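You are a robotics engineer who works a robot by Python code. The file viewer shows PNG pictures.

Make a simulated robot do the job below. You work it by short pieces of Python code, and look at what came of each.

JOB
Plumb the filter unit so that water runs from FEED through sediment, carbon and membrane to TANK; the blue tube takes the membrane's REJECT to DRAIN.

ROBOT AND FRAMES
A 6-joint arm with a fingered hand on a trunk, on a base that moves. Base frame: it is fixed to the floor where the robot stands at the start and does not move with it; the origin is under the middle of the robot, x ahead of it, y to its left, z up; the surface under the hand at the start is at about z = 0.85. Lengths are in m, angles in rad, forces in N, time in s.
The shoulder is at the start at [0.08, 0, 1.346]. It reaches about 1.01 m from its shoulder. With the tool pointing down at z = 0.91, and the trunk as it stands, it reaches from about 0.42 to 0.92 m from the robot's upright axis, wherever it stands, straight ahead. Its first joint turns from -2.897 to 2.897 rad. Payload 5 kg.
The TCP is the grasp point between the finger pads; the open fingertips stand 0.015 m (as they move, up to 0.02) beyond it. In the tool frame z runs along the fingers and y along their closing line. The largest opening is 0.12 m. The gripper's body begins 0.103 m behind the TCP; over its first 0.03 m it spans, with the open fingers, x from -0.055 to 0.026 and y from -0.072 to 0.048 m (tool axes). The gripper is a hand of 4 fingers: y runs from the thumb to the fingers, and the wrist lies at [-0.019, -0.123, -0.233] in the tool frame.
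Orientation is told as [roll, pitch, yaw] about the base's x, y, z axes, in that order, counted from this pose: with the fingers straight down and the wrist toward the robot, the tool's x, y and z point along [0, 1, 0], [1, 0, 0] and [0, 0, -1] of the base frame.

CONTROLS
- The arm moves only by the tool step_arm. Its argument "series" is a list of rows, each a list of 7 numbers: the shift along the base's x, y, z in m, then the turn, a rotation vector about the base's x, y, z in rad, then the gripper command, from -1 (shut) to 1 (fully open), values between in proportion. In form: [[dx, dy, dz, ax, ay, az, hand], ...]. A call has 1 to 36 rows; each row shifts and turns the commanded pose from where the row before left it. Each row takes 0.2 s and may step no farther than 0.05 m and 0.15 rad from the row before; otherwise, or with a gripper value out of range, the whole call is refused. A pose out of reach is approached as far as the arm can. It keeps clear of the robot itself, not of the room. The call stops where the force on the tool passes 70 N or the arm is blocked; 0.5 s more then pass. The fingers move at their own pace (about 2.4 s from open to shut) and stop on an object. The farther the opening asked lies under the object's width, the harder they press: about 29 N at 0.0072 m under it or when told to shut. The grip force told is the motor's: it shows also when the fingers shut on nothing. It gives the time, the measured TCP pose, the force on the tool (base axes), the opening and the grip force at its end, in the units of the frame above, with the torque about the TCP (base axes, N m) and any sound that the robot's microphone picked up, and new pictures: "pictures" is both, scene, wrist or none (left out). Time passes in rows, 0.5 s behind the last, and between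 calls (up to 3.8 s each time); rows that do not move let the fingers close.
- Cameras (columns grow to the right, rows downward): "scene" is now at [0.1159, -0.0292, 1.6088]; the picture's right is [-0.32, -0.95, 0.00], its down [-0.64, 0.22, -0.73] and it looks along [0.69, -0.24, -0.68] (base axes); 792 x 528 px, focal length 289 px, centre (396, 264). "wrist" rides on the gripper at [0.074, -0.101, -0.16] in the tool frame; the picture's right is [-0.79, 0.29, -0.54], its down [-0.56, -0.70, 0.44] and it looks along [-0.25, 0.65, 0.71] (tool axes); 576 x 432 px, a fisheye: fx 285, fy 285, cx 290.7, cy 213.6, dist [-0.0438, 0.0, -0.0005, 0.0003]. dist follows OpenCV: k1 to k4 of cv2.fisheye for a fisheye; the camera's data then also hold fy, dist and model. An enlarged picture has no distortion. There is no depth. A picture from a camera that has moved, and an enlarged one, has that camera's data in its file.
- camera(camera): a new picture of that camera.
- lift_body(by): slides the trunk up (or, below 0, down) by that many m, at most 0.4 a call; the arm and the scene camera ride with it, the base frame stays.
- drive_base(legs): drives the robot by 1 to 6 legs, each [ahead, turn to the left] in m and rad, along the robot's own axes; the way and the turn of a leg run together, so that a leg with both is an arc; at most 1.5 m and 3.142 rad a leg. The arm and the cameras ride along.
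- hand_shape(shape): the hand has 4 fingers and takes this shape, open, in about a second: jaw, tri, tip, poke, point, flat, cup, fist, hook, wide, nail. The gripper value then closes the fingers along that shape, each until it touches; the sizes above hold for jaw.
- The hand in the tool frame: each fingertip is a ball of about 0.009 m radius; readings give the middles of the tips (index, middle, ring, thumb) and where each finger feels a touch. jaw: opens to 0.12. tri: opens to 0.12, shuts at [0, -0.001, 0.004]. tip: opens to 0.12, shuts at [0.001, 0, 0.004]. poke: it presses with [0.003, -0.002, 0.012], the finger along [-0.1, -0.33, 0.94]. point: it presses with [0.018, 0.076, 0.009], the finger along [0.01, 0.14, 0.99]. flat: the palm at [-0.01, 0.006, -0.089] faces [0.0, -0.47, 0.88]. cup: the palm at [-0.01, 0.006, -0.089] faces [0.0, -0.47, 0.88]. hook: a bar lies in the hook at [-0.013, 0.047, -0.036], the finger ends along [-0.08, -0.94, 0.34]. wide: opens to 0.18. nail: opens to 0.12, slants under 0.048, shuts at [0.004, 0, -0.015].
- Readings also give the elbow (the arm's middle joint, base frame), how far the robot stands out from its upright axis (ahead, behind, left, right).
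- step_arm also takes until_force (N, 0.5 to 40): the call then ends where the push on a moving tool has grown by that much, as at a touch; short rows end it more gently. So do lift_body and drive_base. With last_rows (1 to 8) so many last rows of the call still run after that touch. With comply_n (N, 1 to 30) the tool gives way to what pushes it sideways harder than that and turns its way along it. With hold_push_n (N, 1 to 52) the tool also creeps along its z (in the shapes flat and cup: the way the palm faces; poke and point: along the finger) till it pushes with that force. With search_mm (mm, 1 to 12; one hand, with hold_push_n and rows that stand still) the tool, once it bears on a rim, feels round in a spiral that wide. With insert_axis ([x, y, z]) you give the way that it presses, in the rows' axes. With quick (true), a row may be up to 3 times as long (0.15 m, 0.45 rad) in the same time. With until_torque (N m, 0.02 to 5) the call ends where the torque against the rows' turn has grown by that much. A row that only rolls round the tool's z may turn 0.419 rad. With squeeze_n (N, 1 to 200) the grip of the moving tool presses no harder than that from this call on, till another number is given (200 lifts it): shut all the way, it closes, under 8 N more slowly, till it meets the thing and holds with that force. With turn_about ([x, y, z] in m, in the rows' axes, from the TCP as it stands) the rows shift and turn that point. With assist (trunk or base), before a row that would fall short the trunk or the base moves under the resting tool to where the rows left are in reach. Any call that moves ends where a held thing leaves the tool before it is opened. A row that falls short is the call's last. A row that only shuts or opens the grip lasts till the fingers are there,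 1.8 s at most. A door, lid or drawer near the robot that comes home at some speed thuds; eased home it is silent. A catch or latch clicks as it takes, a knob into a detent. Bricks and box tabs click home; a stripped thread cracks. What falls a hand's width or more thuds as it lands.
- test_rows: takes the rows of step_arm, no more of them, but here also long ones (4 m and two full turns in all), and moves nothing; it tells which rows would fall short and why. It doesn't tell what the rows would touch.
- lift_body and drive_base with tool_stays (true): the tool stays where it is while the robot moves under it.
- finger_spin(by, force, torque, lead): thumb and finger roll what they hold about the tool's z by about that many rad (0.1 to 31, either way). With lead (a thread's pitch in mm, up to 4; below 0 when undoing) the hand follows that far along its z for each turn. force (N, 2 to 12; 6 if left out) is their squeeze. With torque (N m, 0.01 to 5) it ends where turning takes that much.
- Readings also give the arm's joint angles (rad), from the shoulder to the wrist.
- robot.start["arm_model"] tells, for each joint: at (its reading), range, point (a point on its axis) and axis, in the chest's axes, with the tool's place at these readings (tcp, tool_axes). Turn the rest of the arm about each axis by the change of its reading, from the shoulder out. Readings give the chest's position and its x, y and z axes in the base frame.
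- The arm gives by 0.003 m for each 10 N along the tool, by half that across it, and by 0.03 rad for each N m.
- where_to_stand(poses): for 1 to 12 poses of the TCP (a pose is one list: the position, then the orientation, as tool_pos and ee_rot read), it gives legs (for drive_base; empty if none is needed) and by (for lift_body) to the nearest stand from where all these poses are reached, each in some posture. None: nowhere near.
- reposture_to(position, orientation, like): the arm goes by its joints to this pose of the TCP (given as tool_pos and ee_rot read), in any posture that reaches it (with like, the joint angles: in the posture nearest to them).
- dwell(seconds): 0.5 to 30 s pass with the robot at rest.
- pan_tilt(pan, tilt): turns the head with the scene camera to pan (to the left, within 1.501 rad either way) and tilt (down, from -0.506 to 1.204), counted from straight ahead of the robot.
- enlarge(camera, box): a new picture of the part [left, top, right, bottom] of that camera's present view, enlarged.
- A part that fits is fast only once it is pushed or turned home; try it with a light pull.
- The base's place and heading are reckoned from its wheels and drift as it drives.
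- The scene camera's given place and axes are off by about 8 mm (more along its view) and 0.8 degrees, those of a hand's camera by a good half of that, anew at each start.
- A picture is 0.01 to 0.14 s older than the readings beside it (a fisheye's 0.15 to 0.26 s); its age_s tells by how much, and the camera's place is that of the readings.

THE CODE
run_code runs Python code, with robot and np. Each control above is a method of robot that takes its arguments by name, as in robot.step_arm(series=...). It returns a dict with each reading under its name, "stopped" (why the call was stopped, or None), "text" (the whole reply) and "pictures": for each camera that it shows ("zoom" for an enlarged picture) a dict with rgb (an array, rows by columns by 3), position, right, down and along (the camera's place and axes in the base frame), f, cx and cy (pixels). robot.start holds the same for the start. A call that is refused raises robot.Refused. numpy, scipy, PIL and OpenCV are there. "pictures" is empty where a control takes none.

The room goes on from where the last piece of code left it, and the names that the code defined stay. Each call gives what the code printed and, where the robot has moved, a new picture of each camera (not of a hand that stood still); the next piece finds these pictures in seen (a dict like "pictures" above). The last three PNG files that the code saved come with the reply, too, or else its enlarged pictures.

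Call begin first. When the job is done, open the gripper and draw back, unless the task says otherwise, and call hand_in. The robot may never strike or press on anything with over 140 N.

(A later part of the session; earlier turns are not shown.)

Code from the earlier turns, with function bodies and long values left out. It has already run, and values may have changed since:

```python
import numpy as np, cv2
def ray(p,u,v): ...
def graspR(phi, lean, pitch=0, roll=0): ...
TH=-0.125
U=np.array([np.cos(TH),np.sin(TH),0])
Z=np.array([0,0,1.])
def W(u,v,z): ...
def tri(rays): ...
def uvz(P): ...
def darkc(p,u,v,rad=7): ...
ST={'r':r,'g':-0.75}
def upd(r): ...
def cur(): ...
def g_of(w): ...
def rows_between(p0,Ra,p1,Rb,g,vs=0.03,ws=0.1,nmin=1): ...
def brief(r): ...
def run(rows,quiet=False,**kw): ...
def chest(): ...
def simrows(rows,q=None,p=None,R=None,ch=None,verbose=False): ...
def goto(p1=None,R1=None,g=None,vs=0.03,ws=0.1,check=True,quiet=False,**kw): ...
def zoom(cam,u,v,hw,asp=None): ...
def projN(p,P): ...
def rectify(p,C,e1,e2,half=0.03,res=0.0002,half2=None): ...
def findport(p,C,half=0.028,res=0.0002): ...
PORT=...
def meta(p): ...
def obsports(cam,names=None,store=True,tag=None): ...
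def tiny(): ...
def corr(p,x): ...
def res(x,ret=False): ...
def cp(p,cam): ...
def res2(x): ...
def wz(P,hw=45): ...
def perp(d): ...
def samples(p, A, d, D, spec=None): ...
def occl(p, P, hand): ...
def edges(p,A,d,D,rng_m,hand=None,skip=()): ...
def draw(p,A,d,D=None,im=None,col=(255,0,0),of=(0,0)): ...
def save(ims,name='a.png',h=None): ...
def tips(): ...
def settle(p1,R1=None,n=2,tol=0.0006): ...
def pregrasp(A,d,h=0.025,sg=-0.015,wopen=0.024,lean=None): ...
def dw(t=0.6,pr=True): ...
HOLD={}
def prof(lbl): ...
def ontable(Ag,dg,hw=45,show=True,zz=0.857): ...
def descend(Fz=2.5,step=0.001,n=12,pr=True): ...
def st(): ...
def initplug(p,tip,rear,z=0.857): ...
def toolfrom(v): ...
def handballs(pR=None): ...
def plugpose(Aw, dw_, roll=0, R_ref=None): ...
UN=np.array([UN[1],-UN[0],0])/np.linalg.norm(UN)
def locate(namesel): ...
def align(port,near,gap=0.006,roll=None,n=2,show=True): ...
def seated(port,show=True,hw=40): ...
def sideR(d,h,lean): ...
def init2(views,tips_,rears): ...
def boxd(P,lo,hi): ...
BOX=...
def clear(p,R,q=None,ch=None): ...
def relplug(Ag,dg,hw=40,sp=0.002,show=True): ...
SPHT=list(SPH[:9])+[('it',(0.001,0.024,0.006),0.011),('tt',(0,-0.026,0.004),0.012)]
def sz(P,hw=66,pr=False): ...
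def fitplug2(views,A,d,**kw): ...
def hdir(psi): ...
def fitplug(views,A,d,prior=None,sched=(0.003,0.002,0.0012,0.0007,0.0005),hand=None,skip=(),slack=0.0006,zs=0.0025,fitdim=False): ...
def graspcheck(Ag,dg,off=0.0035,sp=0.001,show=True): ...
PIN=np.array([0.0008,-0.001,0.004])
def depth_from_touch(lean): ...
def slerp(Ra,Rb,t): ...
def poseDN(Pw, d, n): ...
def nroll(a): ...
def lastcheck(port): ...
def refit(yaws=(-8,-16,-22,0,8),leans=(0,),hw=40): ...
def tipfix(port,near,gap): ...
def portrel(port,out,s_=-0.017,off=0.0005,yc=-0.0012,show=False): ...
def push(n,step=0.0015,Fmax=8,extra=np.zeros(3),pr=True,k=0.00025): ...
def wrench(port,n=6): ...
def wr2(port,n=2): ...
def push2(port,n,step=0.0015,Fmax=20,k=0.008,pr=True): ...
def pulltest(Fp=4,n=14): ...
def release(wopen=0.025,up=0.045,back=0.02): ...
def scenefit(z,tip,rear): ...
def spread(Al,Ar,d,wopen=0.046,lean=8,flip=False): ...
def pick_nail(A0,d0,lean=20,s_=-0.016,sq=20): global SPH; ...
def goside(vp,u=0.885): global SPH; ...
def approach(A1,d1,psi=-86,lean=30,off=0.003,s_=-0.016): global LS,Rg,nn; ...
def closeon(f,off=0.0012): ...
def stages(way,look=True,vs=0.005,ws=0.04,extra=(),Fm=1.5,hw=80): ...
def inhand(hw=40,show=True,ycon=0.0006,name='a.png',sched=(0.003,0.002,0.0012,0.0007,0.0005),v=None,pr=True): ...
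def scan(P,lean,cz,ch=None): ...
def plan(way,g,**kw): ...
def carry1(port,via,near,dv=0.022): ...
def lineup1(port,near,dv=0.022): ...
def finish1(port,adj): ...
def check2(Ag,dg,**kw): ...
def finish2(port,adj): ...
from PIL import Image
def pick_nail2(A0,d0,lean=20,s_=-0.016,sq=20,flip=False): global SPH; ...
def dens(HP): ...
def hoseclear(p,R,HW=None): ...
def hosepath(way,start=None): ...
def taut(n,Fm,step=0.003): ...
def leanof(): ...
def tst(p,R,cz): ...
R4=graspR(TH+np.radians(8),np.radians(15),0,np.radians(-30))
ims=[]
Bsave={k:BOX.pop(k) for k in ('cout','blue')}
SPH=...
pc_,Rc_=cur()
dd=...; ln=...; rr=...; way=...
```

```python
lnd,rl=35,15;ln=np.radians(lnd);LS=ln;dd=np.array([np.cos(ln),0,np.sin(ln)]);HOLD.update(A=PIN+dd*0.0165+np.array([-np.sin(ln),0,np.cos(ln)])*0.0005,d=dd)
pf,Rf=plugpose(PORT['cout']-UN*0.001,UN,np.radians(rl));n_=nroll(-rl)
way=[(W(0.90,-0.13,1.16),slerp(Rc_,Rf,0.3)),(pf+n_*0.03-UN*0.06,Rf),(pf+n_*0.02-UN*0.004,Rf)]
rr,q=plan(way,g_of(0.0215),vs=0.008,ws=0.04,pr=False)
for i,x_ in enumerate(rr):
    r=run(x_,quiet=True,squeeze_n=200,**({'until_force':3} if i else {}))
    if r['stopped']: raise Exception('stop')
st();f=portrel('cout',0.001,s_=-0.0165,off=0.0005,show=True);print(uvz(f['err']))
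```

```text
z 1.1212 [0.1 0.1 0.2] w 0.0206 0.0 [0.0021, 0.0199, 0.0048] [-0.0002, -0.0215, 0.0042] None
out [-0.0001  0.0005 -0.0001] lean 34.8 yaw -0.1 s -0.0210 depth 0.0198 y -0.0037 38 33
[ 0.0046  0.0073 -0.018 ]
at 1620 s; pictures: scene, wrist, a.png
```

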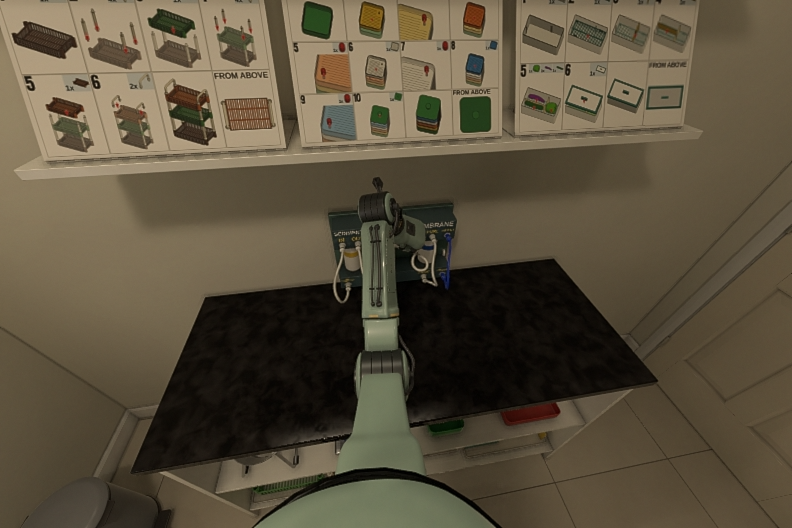

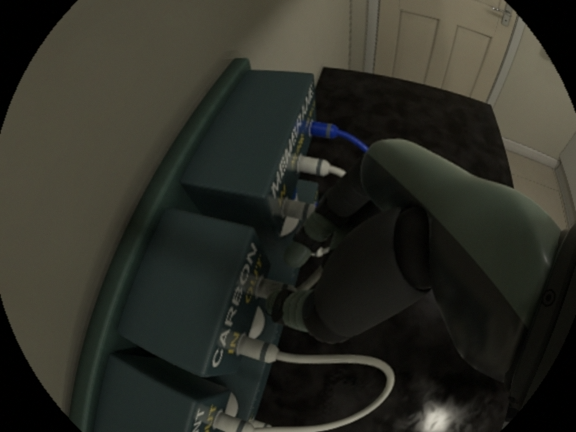

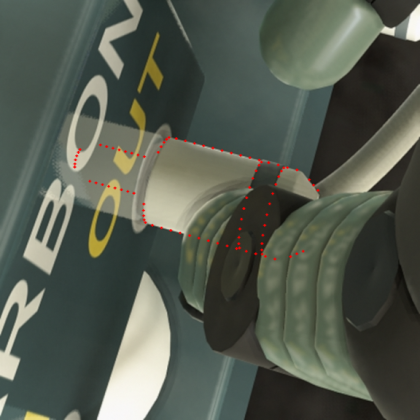

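```python
e_=f['err'];lat=e_-(e_@n_)*n_
r=run([list(lat/2)+[0,0,0,ST['g']]]*2,quiet=True,until_force=3)
r=run([list((e_@n_)*n_/8)+[0,0,0,ST['g']]]*8,quiet=True,until_force=2.5);st();print(ST['r'].get('touch'))
f=portrel('cout',0.001,s_=-0.0165,off=0.0005,show=True);print(uvz(f['err']))
```

```text
z 1.1034 [-0.2  0.4  0.1] w 0.0206 0.1 [0.0021, 0.0199, 0.0048] [-0.0002, -0.0215, 0.0042] None
None
out [ 0.0001  0.0005 -0.0002] lean 33.7 yaw -0.7 s -0.0159 depth 0.0008 y -0.0012 53 51
[-0.0006  0.0001 -0.0003]
at 1624 s; pictures: scene, wrist, a.png
```

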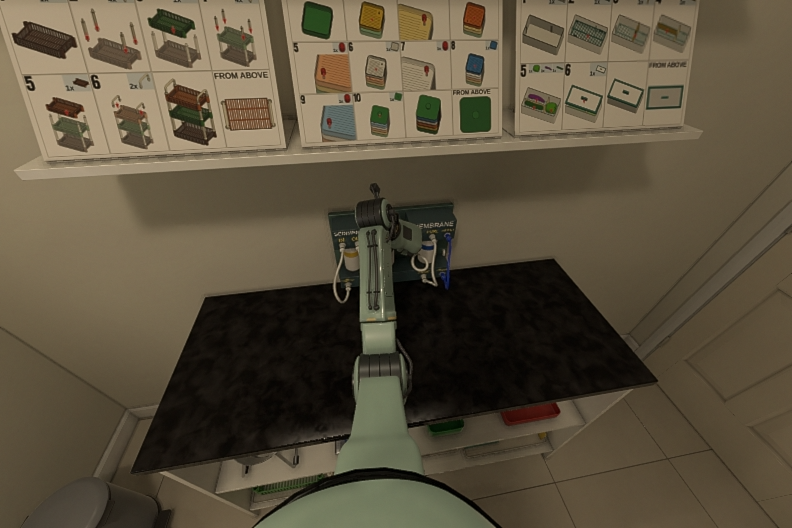

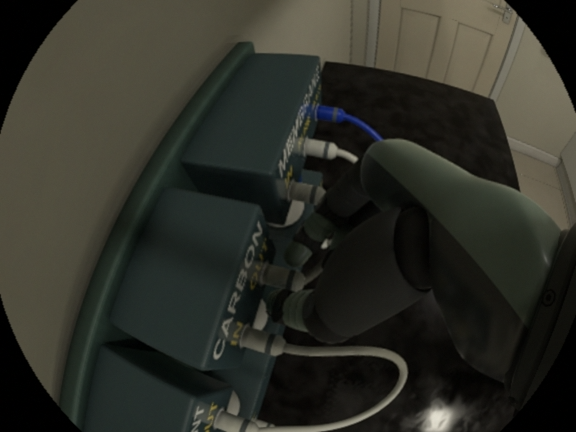

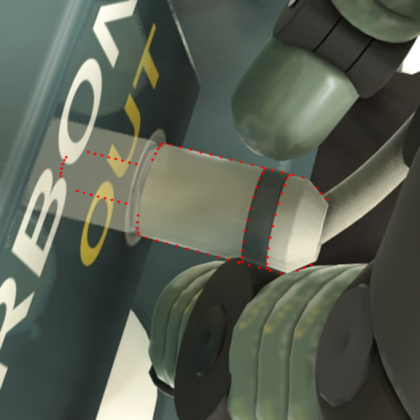

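```python
HOLD.update(A=f['a'],d=f['dd']);before=f['v']['rgb']
r=run([[0,0,0,0,0,0,-1]]*4,squeeze_n=20,quiet=True);st()
F,snd=push2('cout',10,step=0.0008,Fmax=11)
v=wz(PORT['cout']-UN*0.011,45);save([before,v['rgb']],h=480)
```

```text
z 1.1035 [0.6 0.2 0.6] w 0.0099 19.9 [0.0015, 0.0141, 0.0052] [-0.0003, -0.0136, 0.0037] [[-0.0001, 0.0067, 0.0053], None, None, [-0.0008, -0.0064, 0.0037]]
A-u 0.0016 F [-2.2  0.5  0. ] M [-0.   -0.04] gf 20.1 [0.0005, 0.0075, 0.0045] [0.0001, -0.0068, 0.0039] 
A-u 0.0016 F [-3.2  0.7  0. ] M [ 0.03 -0.04] gf 19.8 [0.0014, 0.0065, 0.0054] [-0.0003, -0.0069, 0.0047] 
A-u 0.0018 F [-5.1  0.   0.1] M [-0.   -0.02] gf 20.0 [0.001, 0.007, 0.0055] [0.0001, -0.0065, 0.0037] 
A-u 0.0012 F [-7.2  0.2 -0.2] M [ 0.02 -0.02] gf 19.8 [0.001, 0.0068, 0.0054] [-0.0004, -0.007, 0.0045] 
A-u 0.0011 F [-7.2 -0.1  0.1] M [ 0.01 -0.01] gf 20.1 [0.0007, 0.0073, 0.0057] [0.0002, -0.0067, 0.0036] 
A-u 0.0014 F [-8.8  0.1 -0.2] M [-0.02 -0.01] gf 20.0 [0.0004, 0.0068, 0.0048] [-0.0002, -0.0064, 0.004] 
A-u 0.0013 F [-9.5  0.4 -0.2] M [ 0.   -0.04] gf 19.8 [0.0004, 0.0061, 0.004] [-0.0003, -0.0066, 0.0044] 
A-u 0.0014 F [-10.2   0.4   0. ] M [ 0.02 -0.05] gf 19.7 [0.0009, 0.0073, 0.004] [0.0004, -0.0072, 0.0043] 
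A-u 0.0015 F [-11.8   0.    0.4] M [ 0.04 -0.04] gf 19.8 [0.001, 0.0071, 0.0046] [-0.0001, -0.0073, 0.0039]
at 1640 s; pictures: scene, wrist, a.png
```

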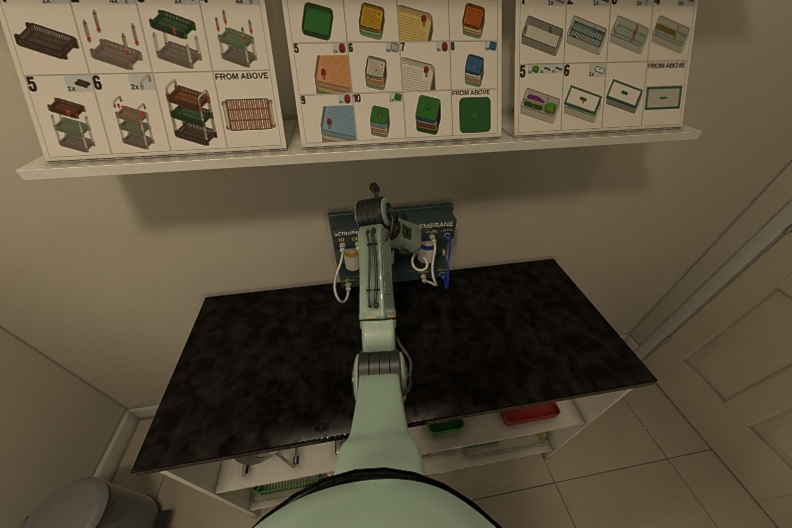

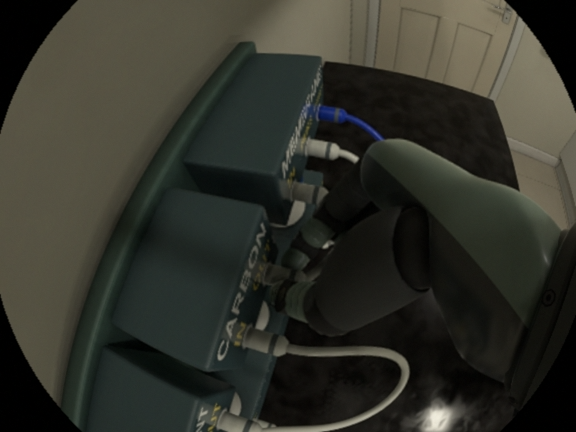

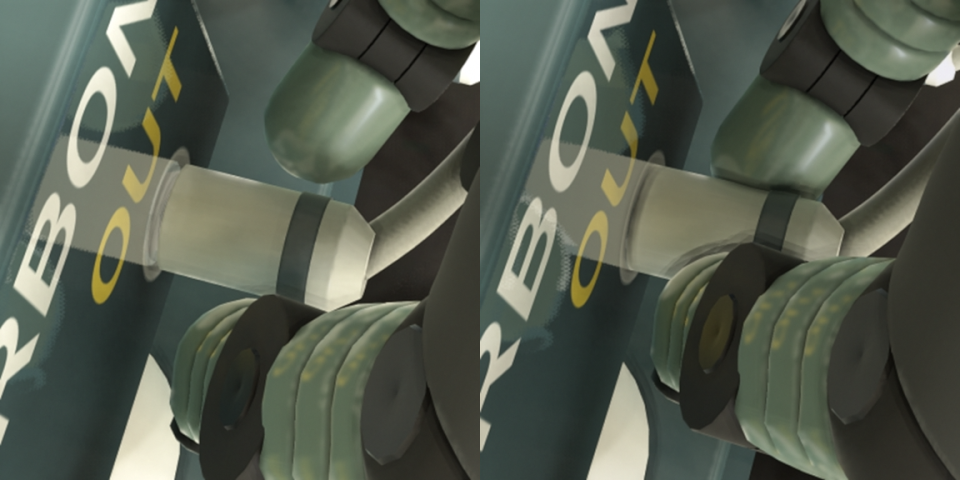

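```python
pulltest(Fp=5.5,n=16);v1_=wz(PORT['cout']-UN*0.011,45)['rgb']
F,snd=push2('cout',12,step=0.001,Fmax=9,pr=False);print(F,snd)
for i in range(8):
    F=uvz(dw(0.5,False))
    if F[0]>-2.0: break
    run([list(-UN*0.0008)+[0,0,0,-1]],quiet=True)
print(np.round(F,1))
r=run([[0,0,0,0,0,0,g_of(0.0215)]]*2,quiet=True);st()
v2_=wz(PORT['cout']-UN*0.011,45)['rgb'];save([v1_,v2_],h=480)
```

```text
pull: steps 9 A-u -0.0004 F [ 6.5  0.1 -0.2] None
[-10.4226  -0.07     2.475 ] None
[-1.   0.6  2.6]
z 1.1046 [-0.4  0.  -0.3] w 0.0232 0.1 [0.0012, 0.0185, 0.0056] [0.0009, -0.0217, 0.0034] None
at 1674 s; pictures: scene, wrist, a.png
```

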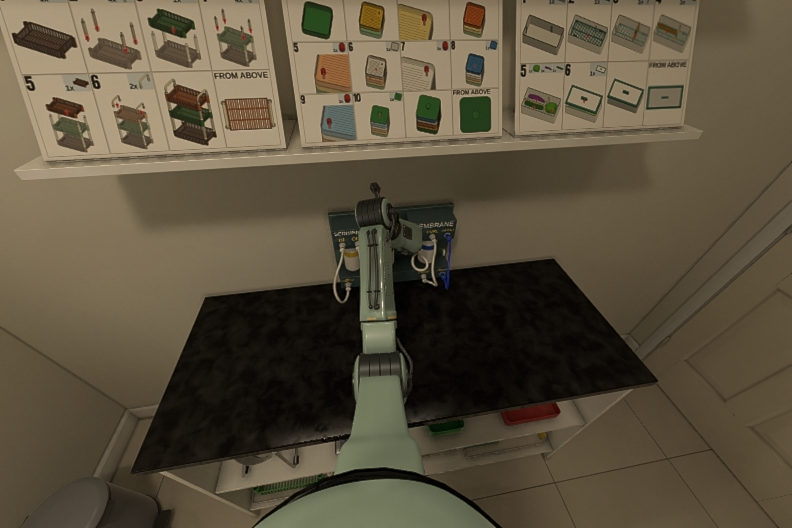

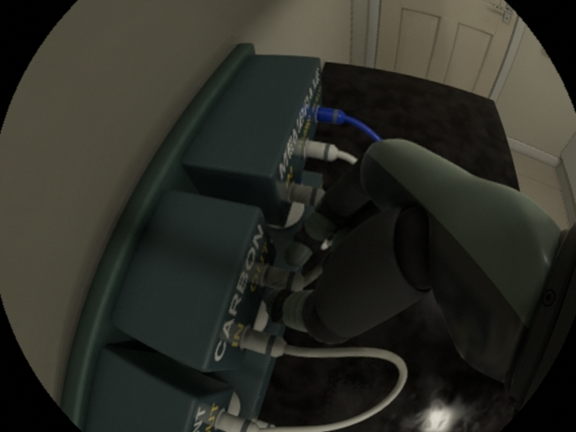

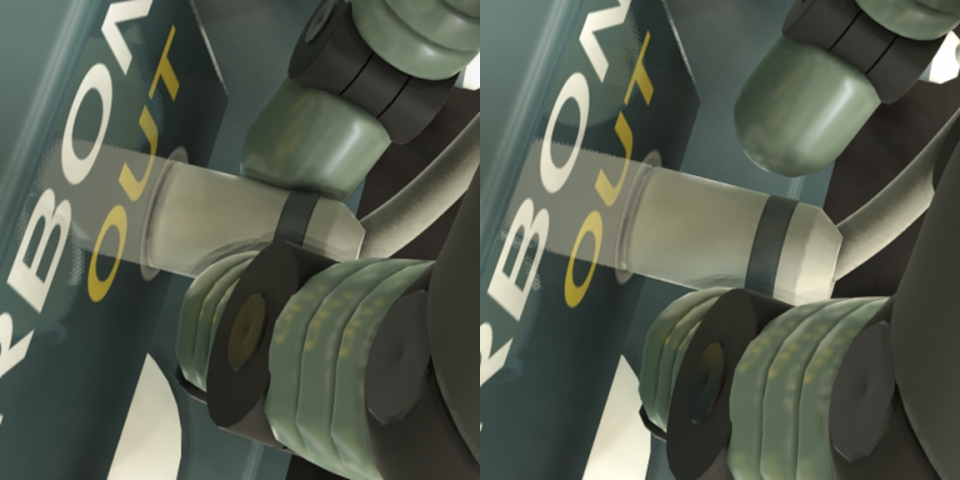

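```python
pc_,Rc_=cur()
r=goto(pc_+n_*0.021-UN*0.004,vs=0.004,until_force=3,quiet=True)
if not r['stopped']: r=goto(pc_+n_*0.032-UN*0.025,vs=0.006,until_force=3,quiet=True)
dw()
def sheet(ns):
    ims=[]
    for nm in ns:
        try:
            f=seated(nm,show=False,hw=36);im=f['v']['rgb'];u_,v_=projN(f['v'],PORT[nm]-UN*0.004);dist=np.linalg.norm(f['v']['position']-PORT[nm]);hw_=int(min(215,f['v']['f']*0.016/dist))
            cr=cv2.resize(cv2.getRectSubPix(im,(2*hw_,2*hw_),(float(u_),float(v_))),(300,300),interpolation=cv2.INTER_CUBIC);cr=np.clip(cr*(170/np.percentile(cr,92)),0,255).astype(np.uint8);cv2.putText(cr,nm,(5,22),0,0.8,(255,0,0),2);ims.append(cr)
        except Exception as e: print(nm,e);ims.append(np.zeros((300,300,3),np.uint8))
    while len(ims)%4: ims.append(np.zeros((300,300,3),np.uint8))
    Image.fromarray(np.vstack([np.hstack(ims[i:i+4]) for i in range(0,len(ims),4)])).save('a.png')
sheet(['sout','cin','cout','min','pure','rej','tank','drain'])
```

```text
uvz [ 0.9523 -0.2761  1.1344] F [0.1  0.33 0.13] T [-0.01, 0.01, 0.0] w 0.0232 0.1 []
seated sout [-0.0001  0.0001  0.0004] [ 0.9979 -0.0558 -0.0323] 39 30
seated cin [0.     0.002  0.0001] [ 0.9999 -0.0034  0.015 ] 68 62
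seated cout [-0.0004  0.0015 -0.0002] [ 0.9999 -0.0022  0.0154] 61 55
seated min [ 0.0003  0.0009 -0.0004] [ 0.9998 -0.0106  0.0167] 66 58
seated pure [-0.0003  0.0007 -0.0005] [ 0.9997 -0.012   0.0202] 66 61
seated rej [ 0.0013  0.0007 -0.0003] [0.997  0.0484 0.0599] 68 48
seated tank [ 0.0006 -0.0005  0.0002] [0.9999 0.0117 0.0072] 10 9
seated drain [ 0.0003  0.0009 -0.0005] [ 0.9999 -0.0064 -0.0089] 38 37
at 1678 s; pictures: scene, wrist, a.png
```

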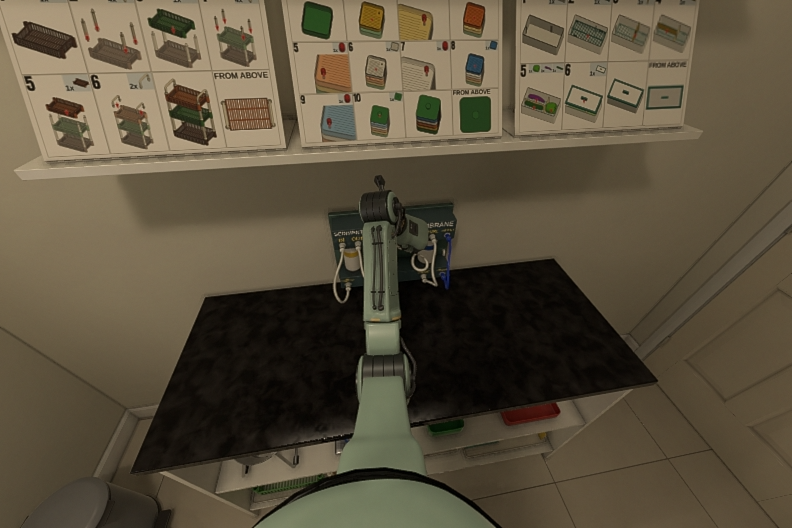

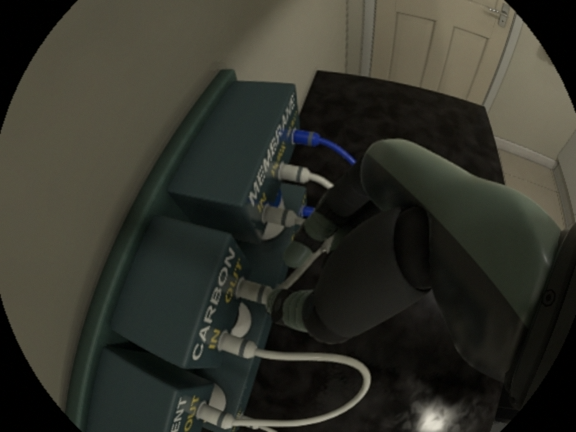

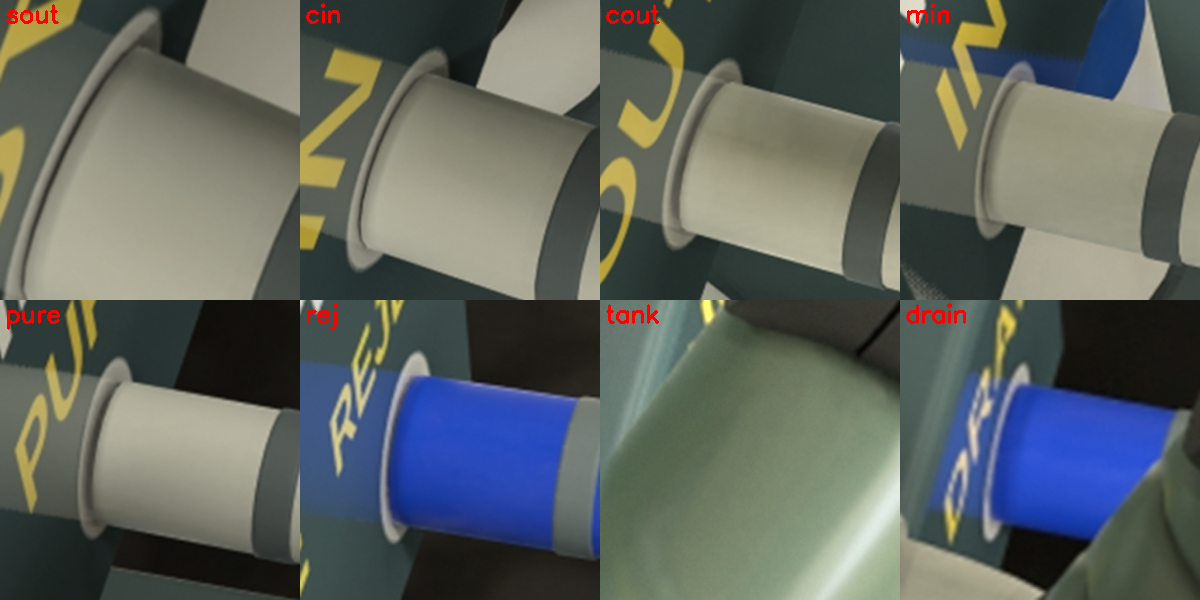

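```python
BOX.update(Bsave);SPH=SPHT
pc_,Rc_=cur();R5=graspR(TH+np.radians(40),np.radians(22),0,np.radians(-8));R6=graspR(TH+np.radians(70),np.radians(10))
way=[(pc_-UN*0.06+Z*0.01,Rc_),(W(0.82,-0.17,1.15),slerp(Rc_,R5,0.6)),(W(0.76,-0.02,1.10),R5),(W(0.68,0.10,1.02),R6)]
rr,q=plan(way,ST['g'],vs=0.012,ws=0.05)
for i,x_ in enumerate(rr):
    r=run(x_,quiet=True,**({'until_force':4} if i==0 else {}))
    if r['stopped']: raise Exception('stop')
run([[0,0,0,0,0,0,1]]*6,quiet=True,squeeze_n=200);dw(5.0)
z_=sz(W(0.97,-0.27,1.02),95);save([z_['rgb']],h=528)
for nm in PORT:
    v=sz(PORT[nm],66)
    f=fitplug([v],PORT[nm]-UN*0.0005,UN,prior=lambda A,d:list(np.cross(A-PORT[nm],UN)/0.0004)+list(np.cross(d,UN)/0.02),slack=1e-5,skip=('stem','tip'),sched=(0.003,0.002,0.0012))
    print(nm,uvz(f['A']-PORT[nm]),f['n'],f['inl'])
```

```text
6 rows err 0.0000 jump 0.04 (np.float64(0.0049), 'it', 'blue') [ 0.12  0.63  1.88 -0.39 -1.91  1.48]
11 rows err 0.0000 jump 0.04 (np.float64(0.0166), 'it', 'blue') [-0.08  0.48  2.2  -0.49 -1.95  1.05]
15 rows err 0.0000 jump 0.03 (np.float64(0.0438), 'it', 'loop5') [-0.47  0.31  2.26 -0.69 -1.87  0.98]
14 rows err 0.0000 jump 0.02 (np.float64(0.067), 'it', 'loop5') [-0.65  0.21  2.22 -0.46 -1.89  0.77]
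uvz [0.6805 0.1015 1.0206] F [ 0.04 -0.08 -0.02] T [0.0, 0.0, 0.02] w 0.1117 0.0 []
sin [0.0023 0.0003 0.0001] 63 53
sout [0.0021 0.0006 0.    ] 67 54
cin [0.0029 0.0001 0.    ] 61 53
cout [0.0027 0.     0.    ] 59 50
min [0.0024 0.0001 0.    ] 62 53
pure [ 0.0026  0.0001 -0.    ] 62 52
rej [-0.0009  0.0002 -0.0001] 68 68
feed [0.0019 0.0003 0.0001] 67 59
tank [ 0.0015  0.0003 -0.0001] 65 53
drain [-0.0006 -0.0001  0.    ] 67 66
at 1724 s; pictures: scene, wrist, a.png
```

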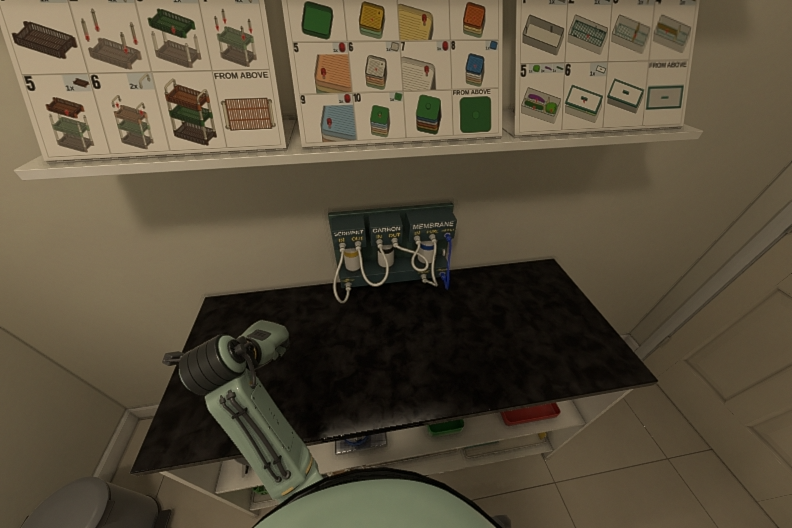

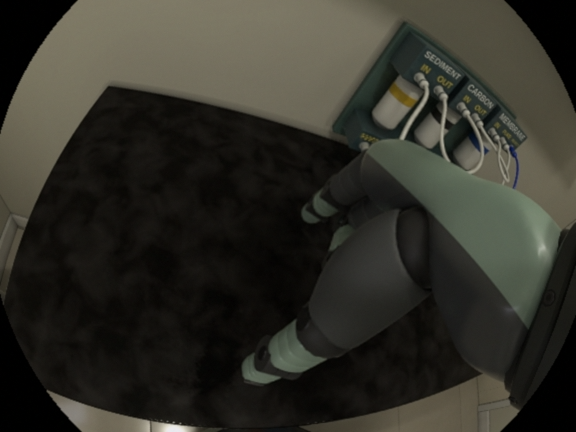

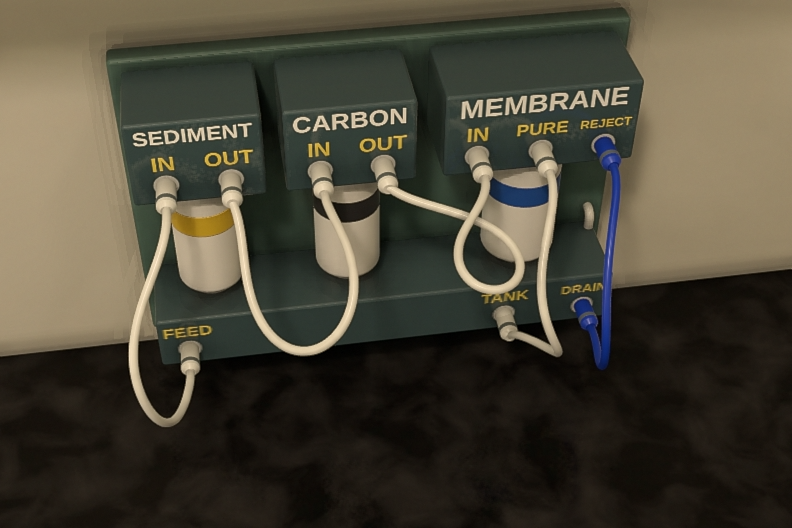

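```python
o_,d_=ray(z_,588,213);t_=(1.05-o_@U)/(d_@U);Pq=o_+d_*t_;print(uvz(Pq))
a_=sz(Pq,30)['rgb']
s0=robot.start['pictures']['scene'];u_,v_=projN(cp(s0,'scene'),Pq);print(u_,v_)
b_=cv2.resize(cv2.getRectSubPix(s0['rgb'],(120,80),(float(u_),float(v_))),(792,528),interpolation=cv2.INTER_CUBIC)
save([a_,b_],h=420)
```

```text
[ 1.05   -0.4542  0.9819]
455.9377005948461 210.77812510899682
at 1727 s; pictures: a.png
```

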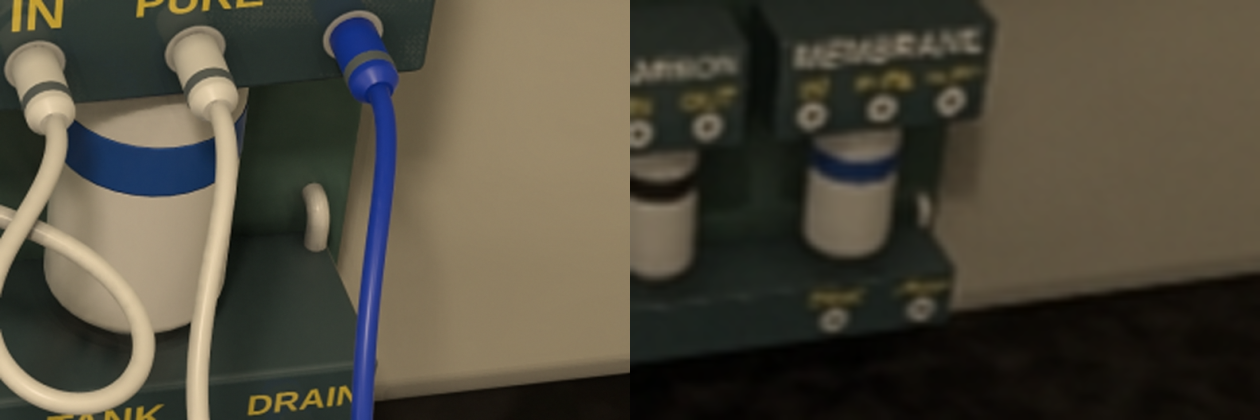

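Request:
hand_in()

```text
Handed in.
```

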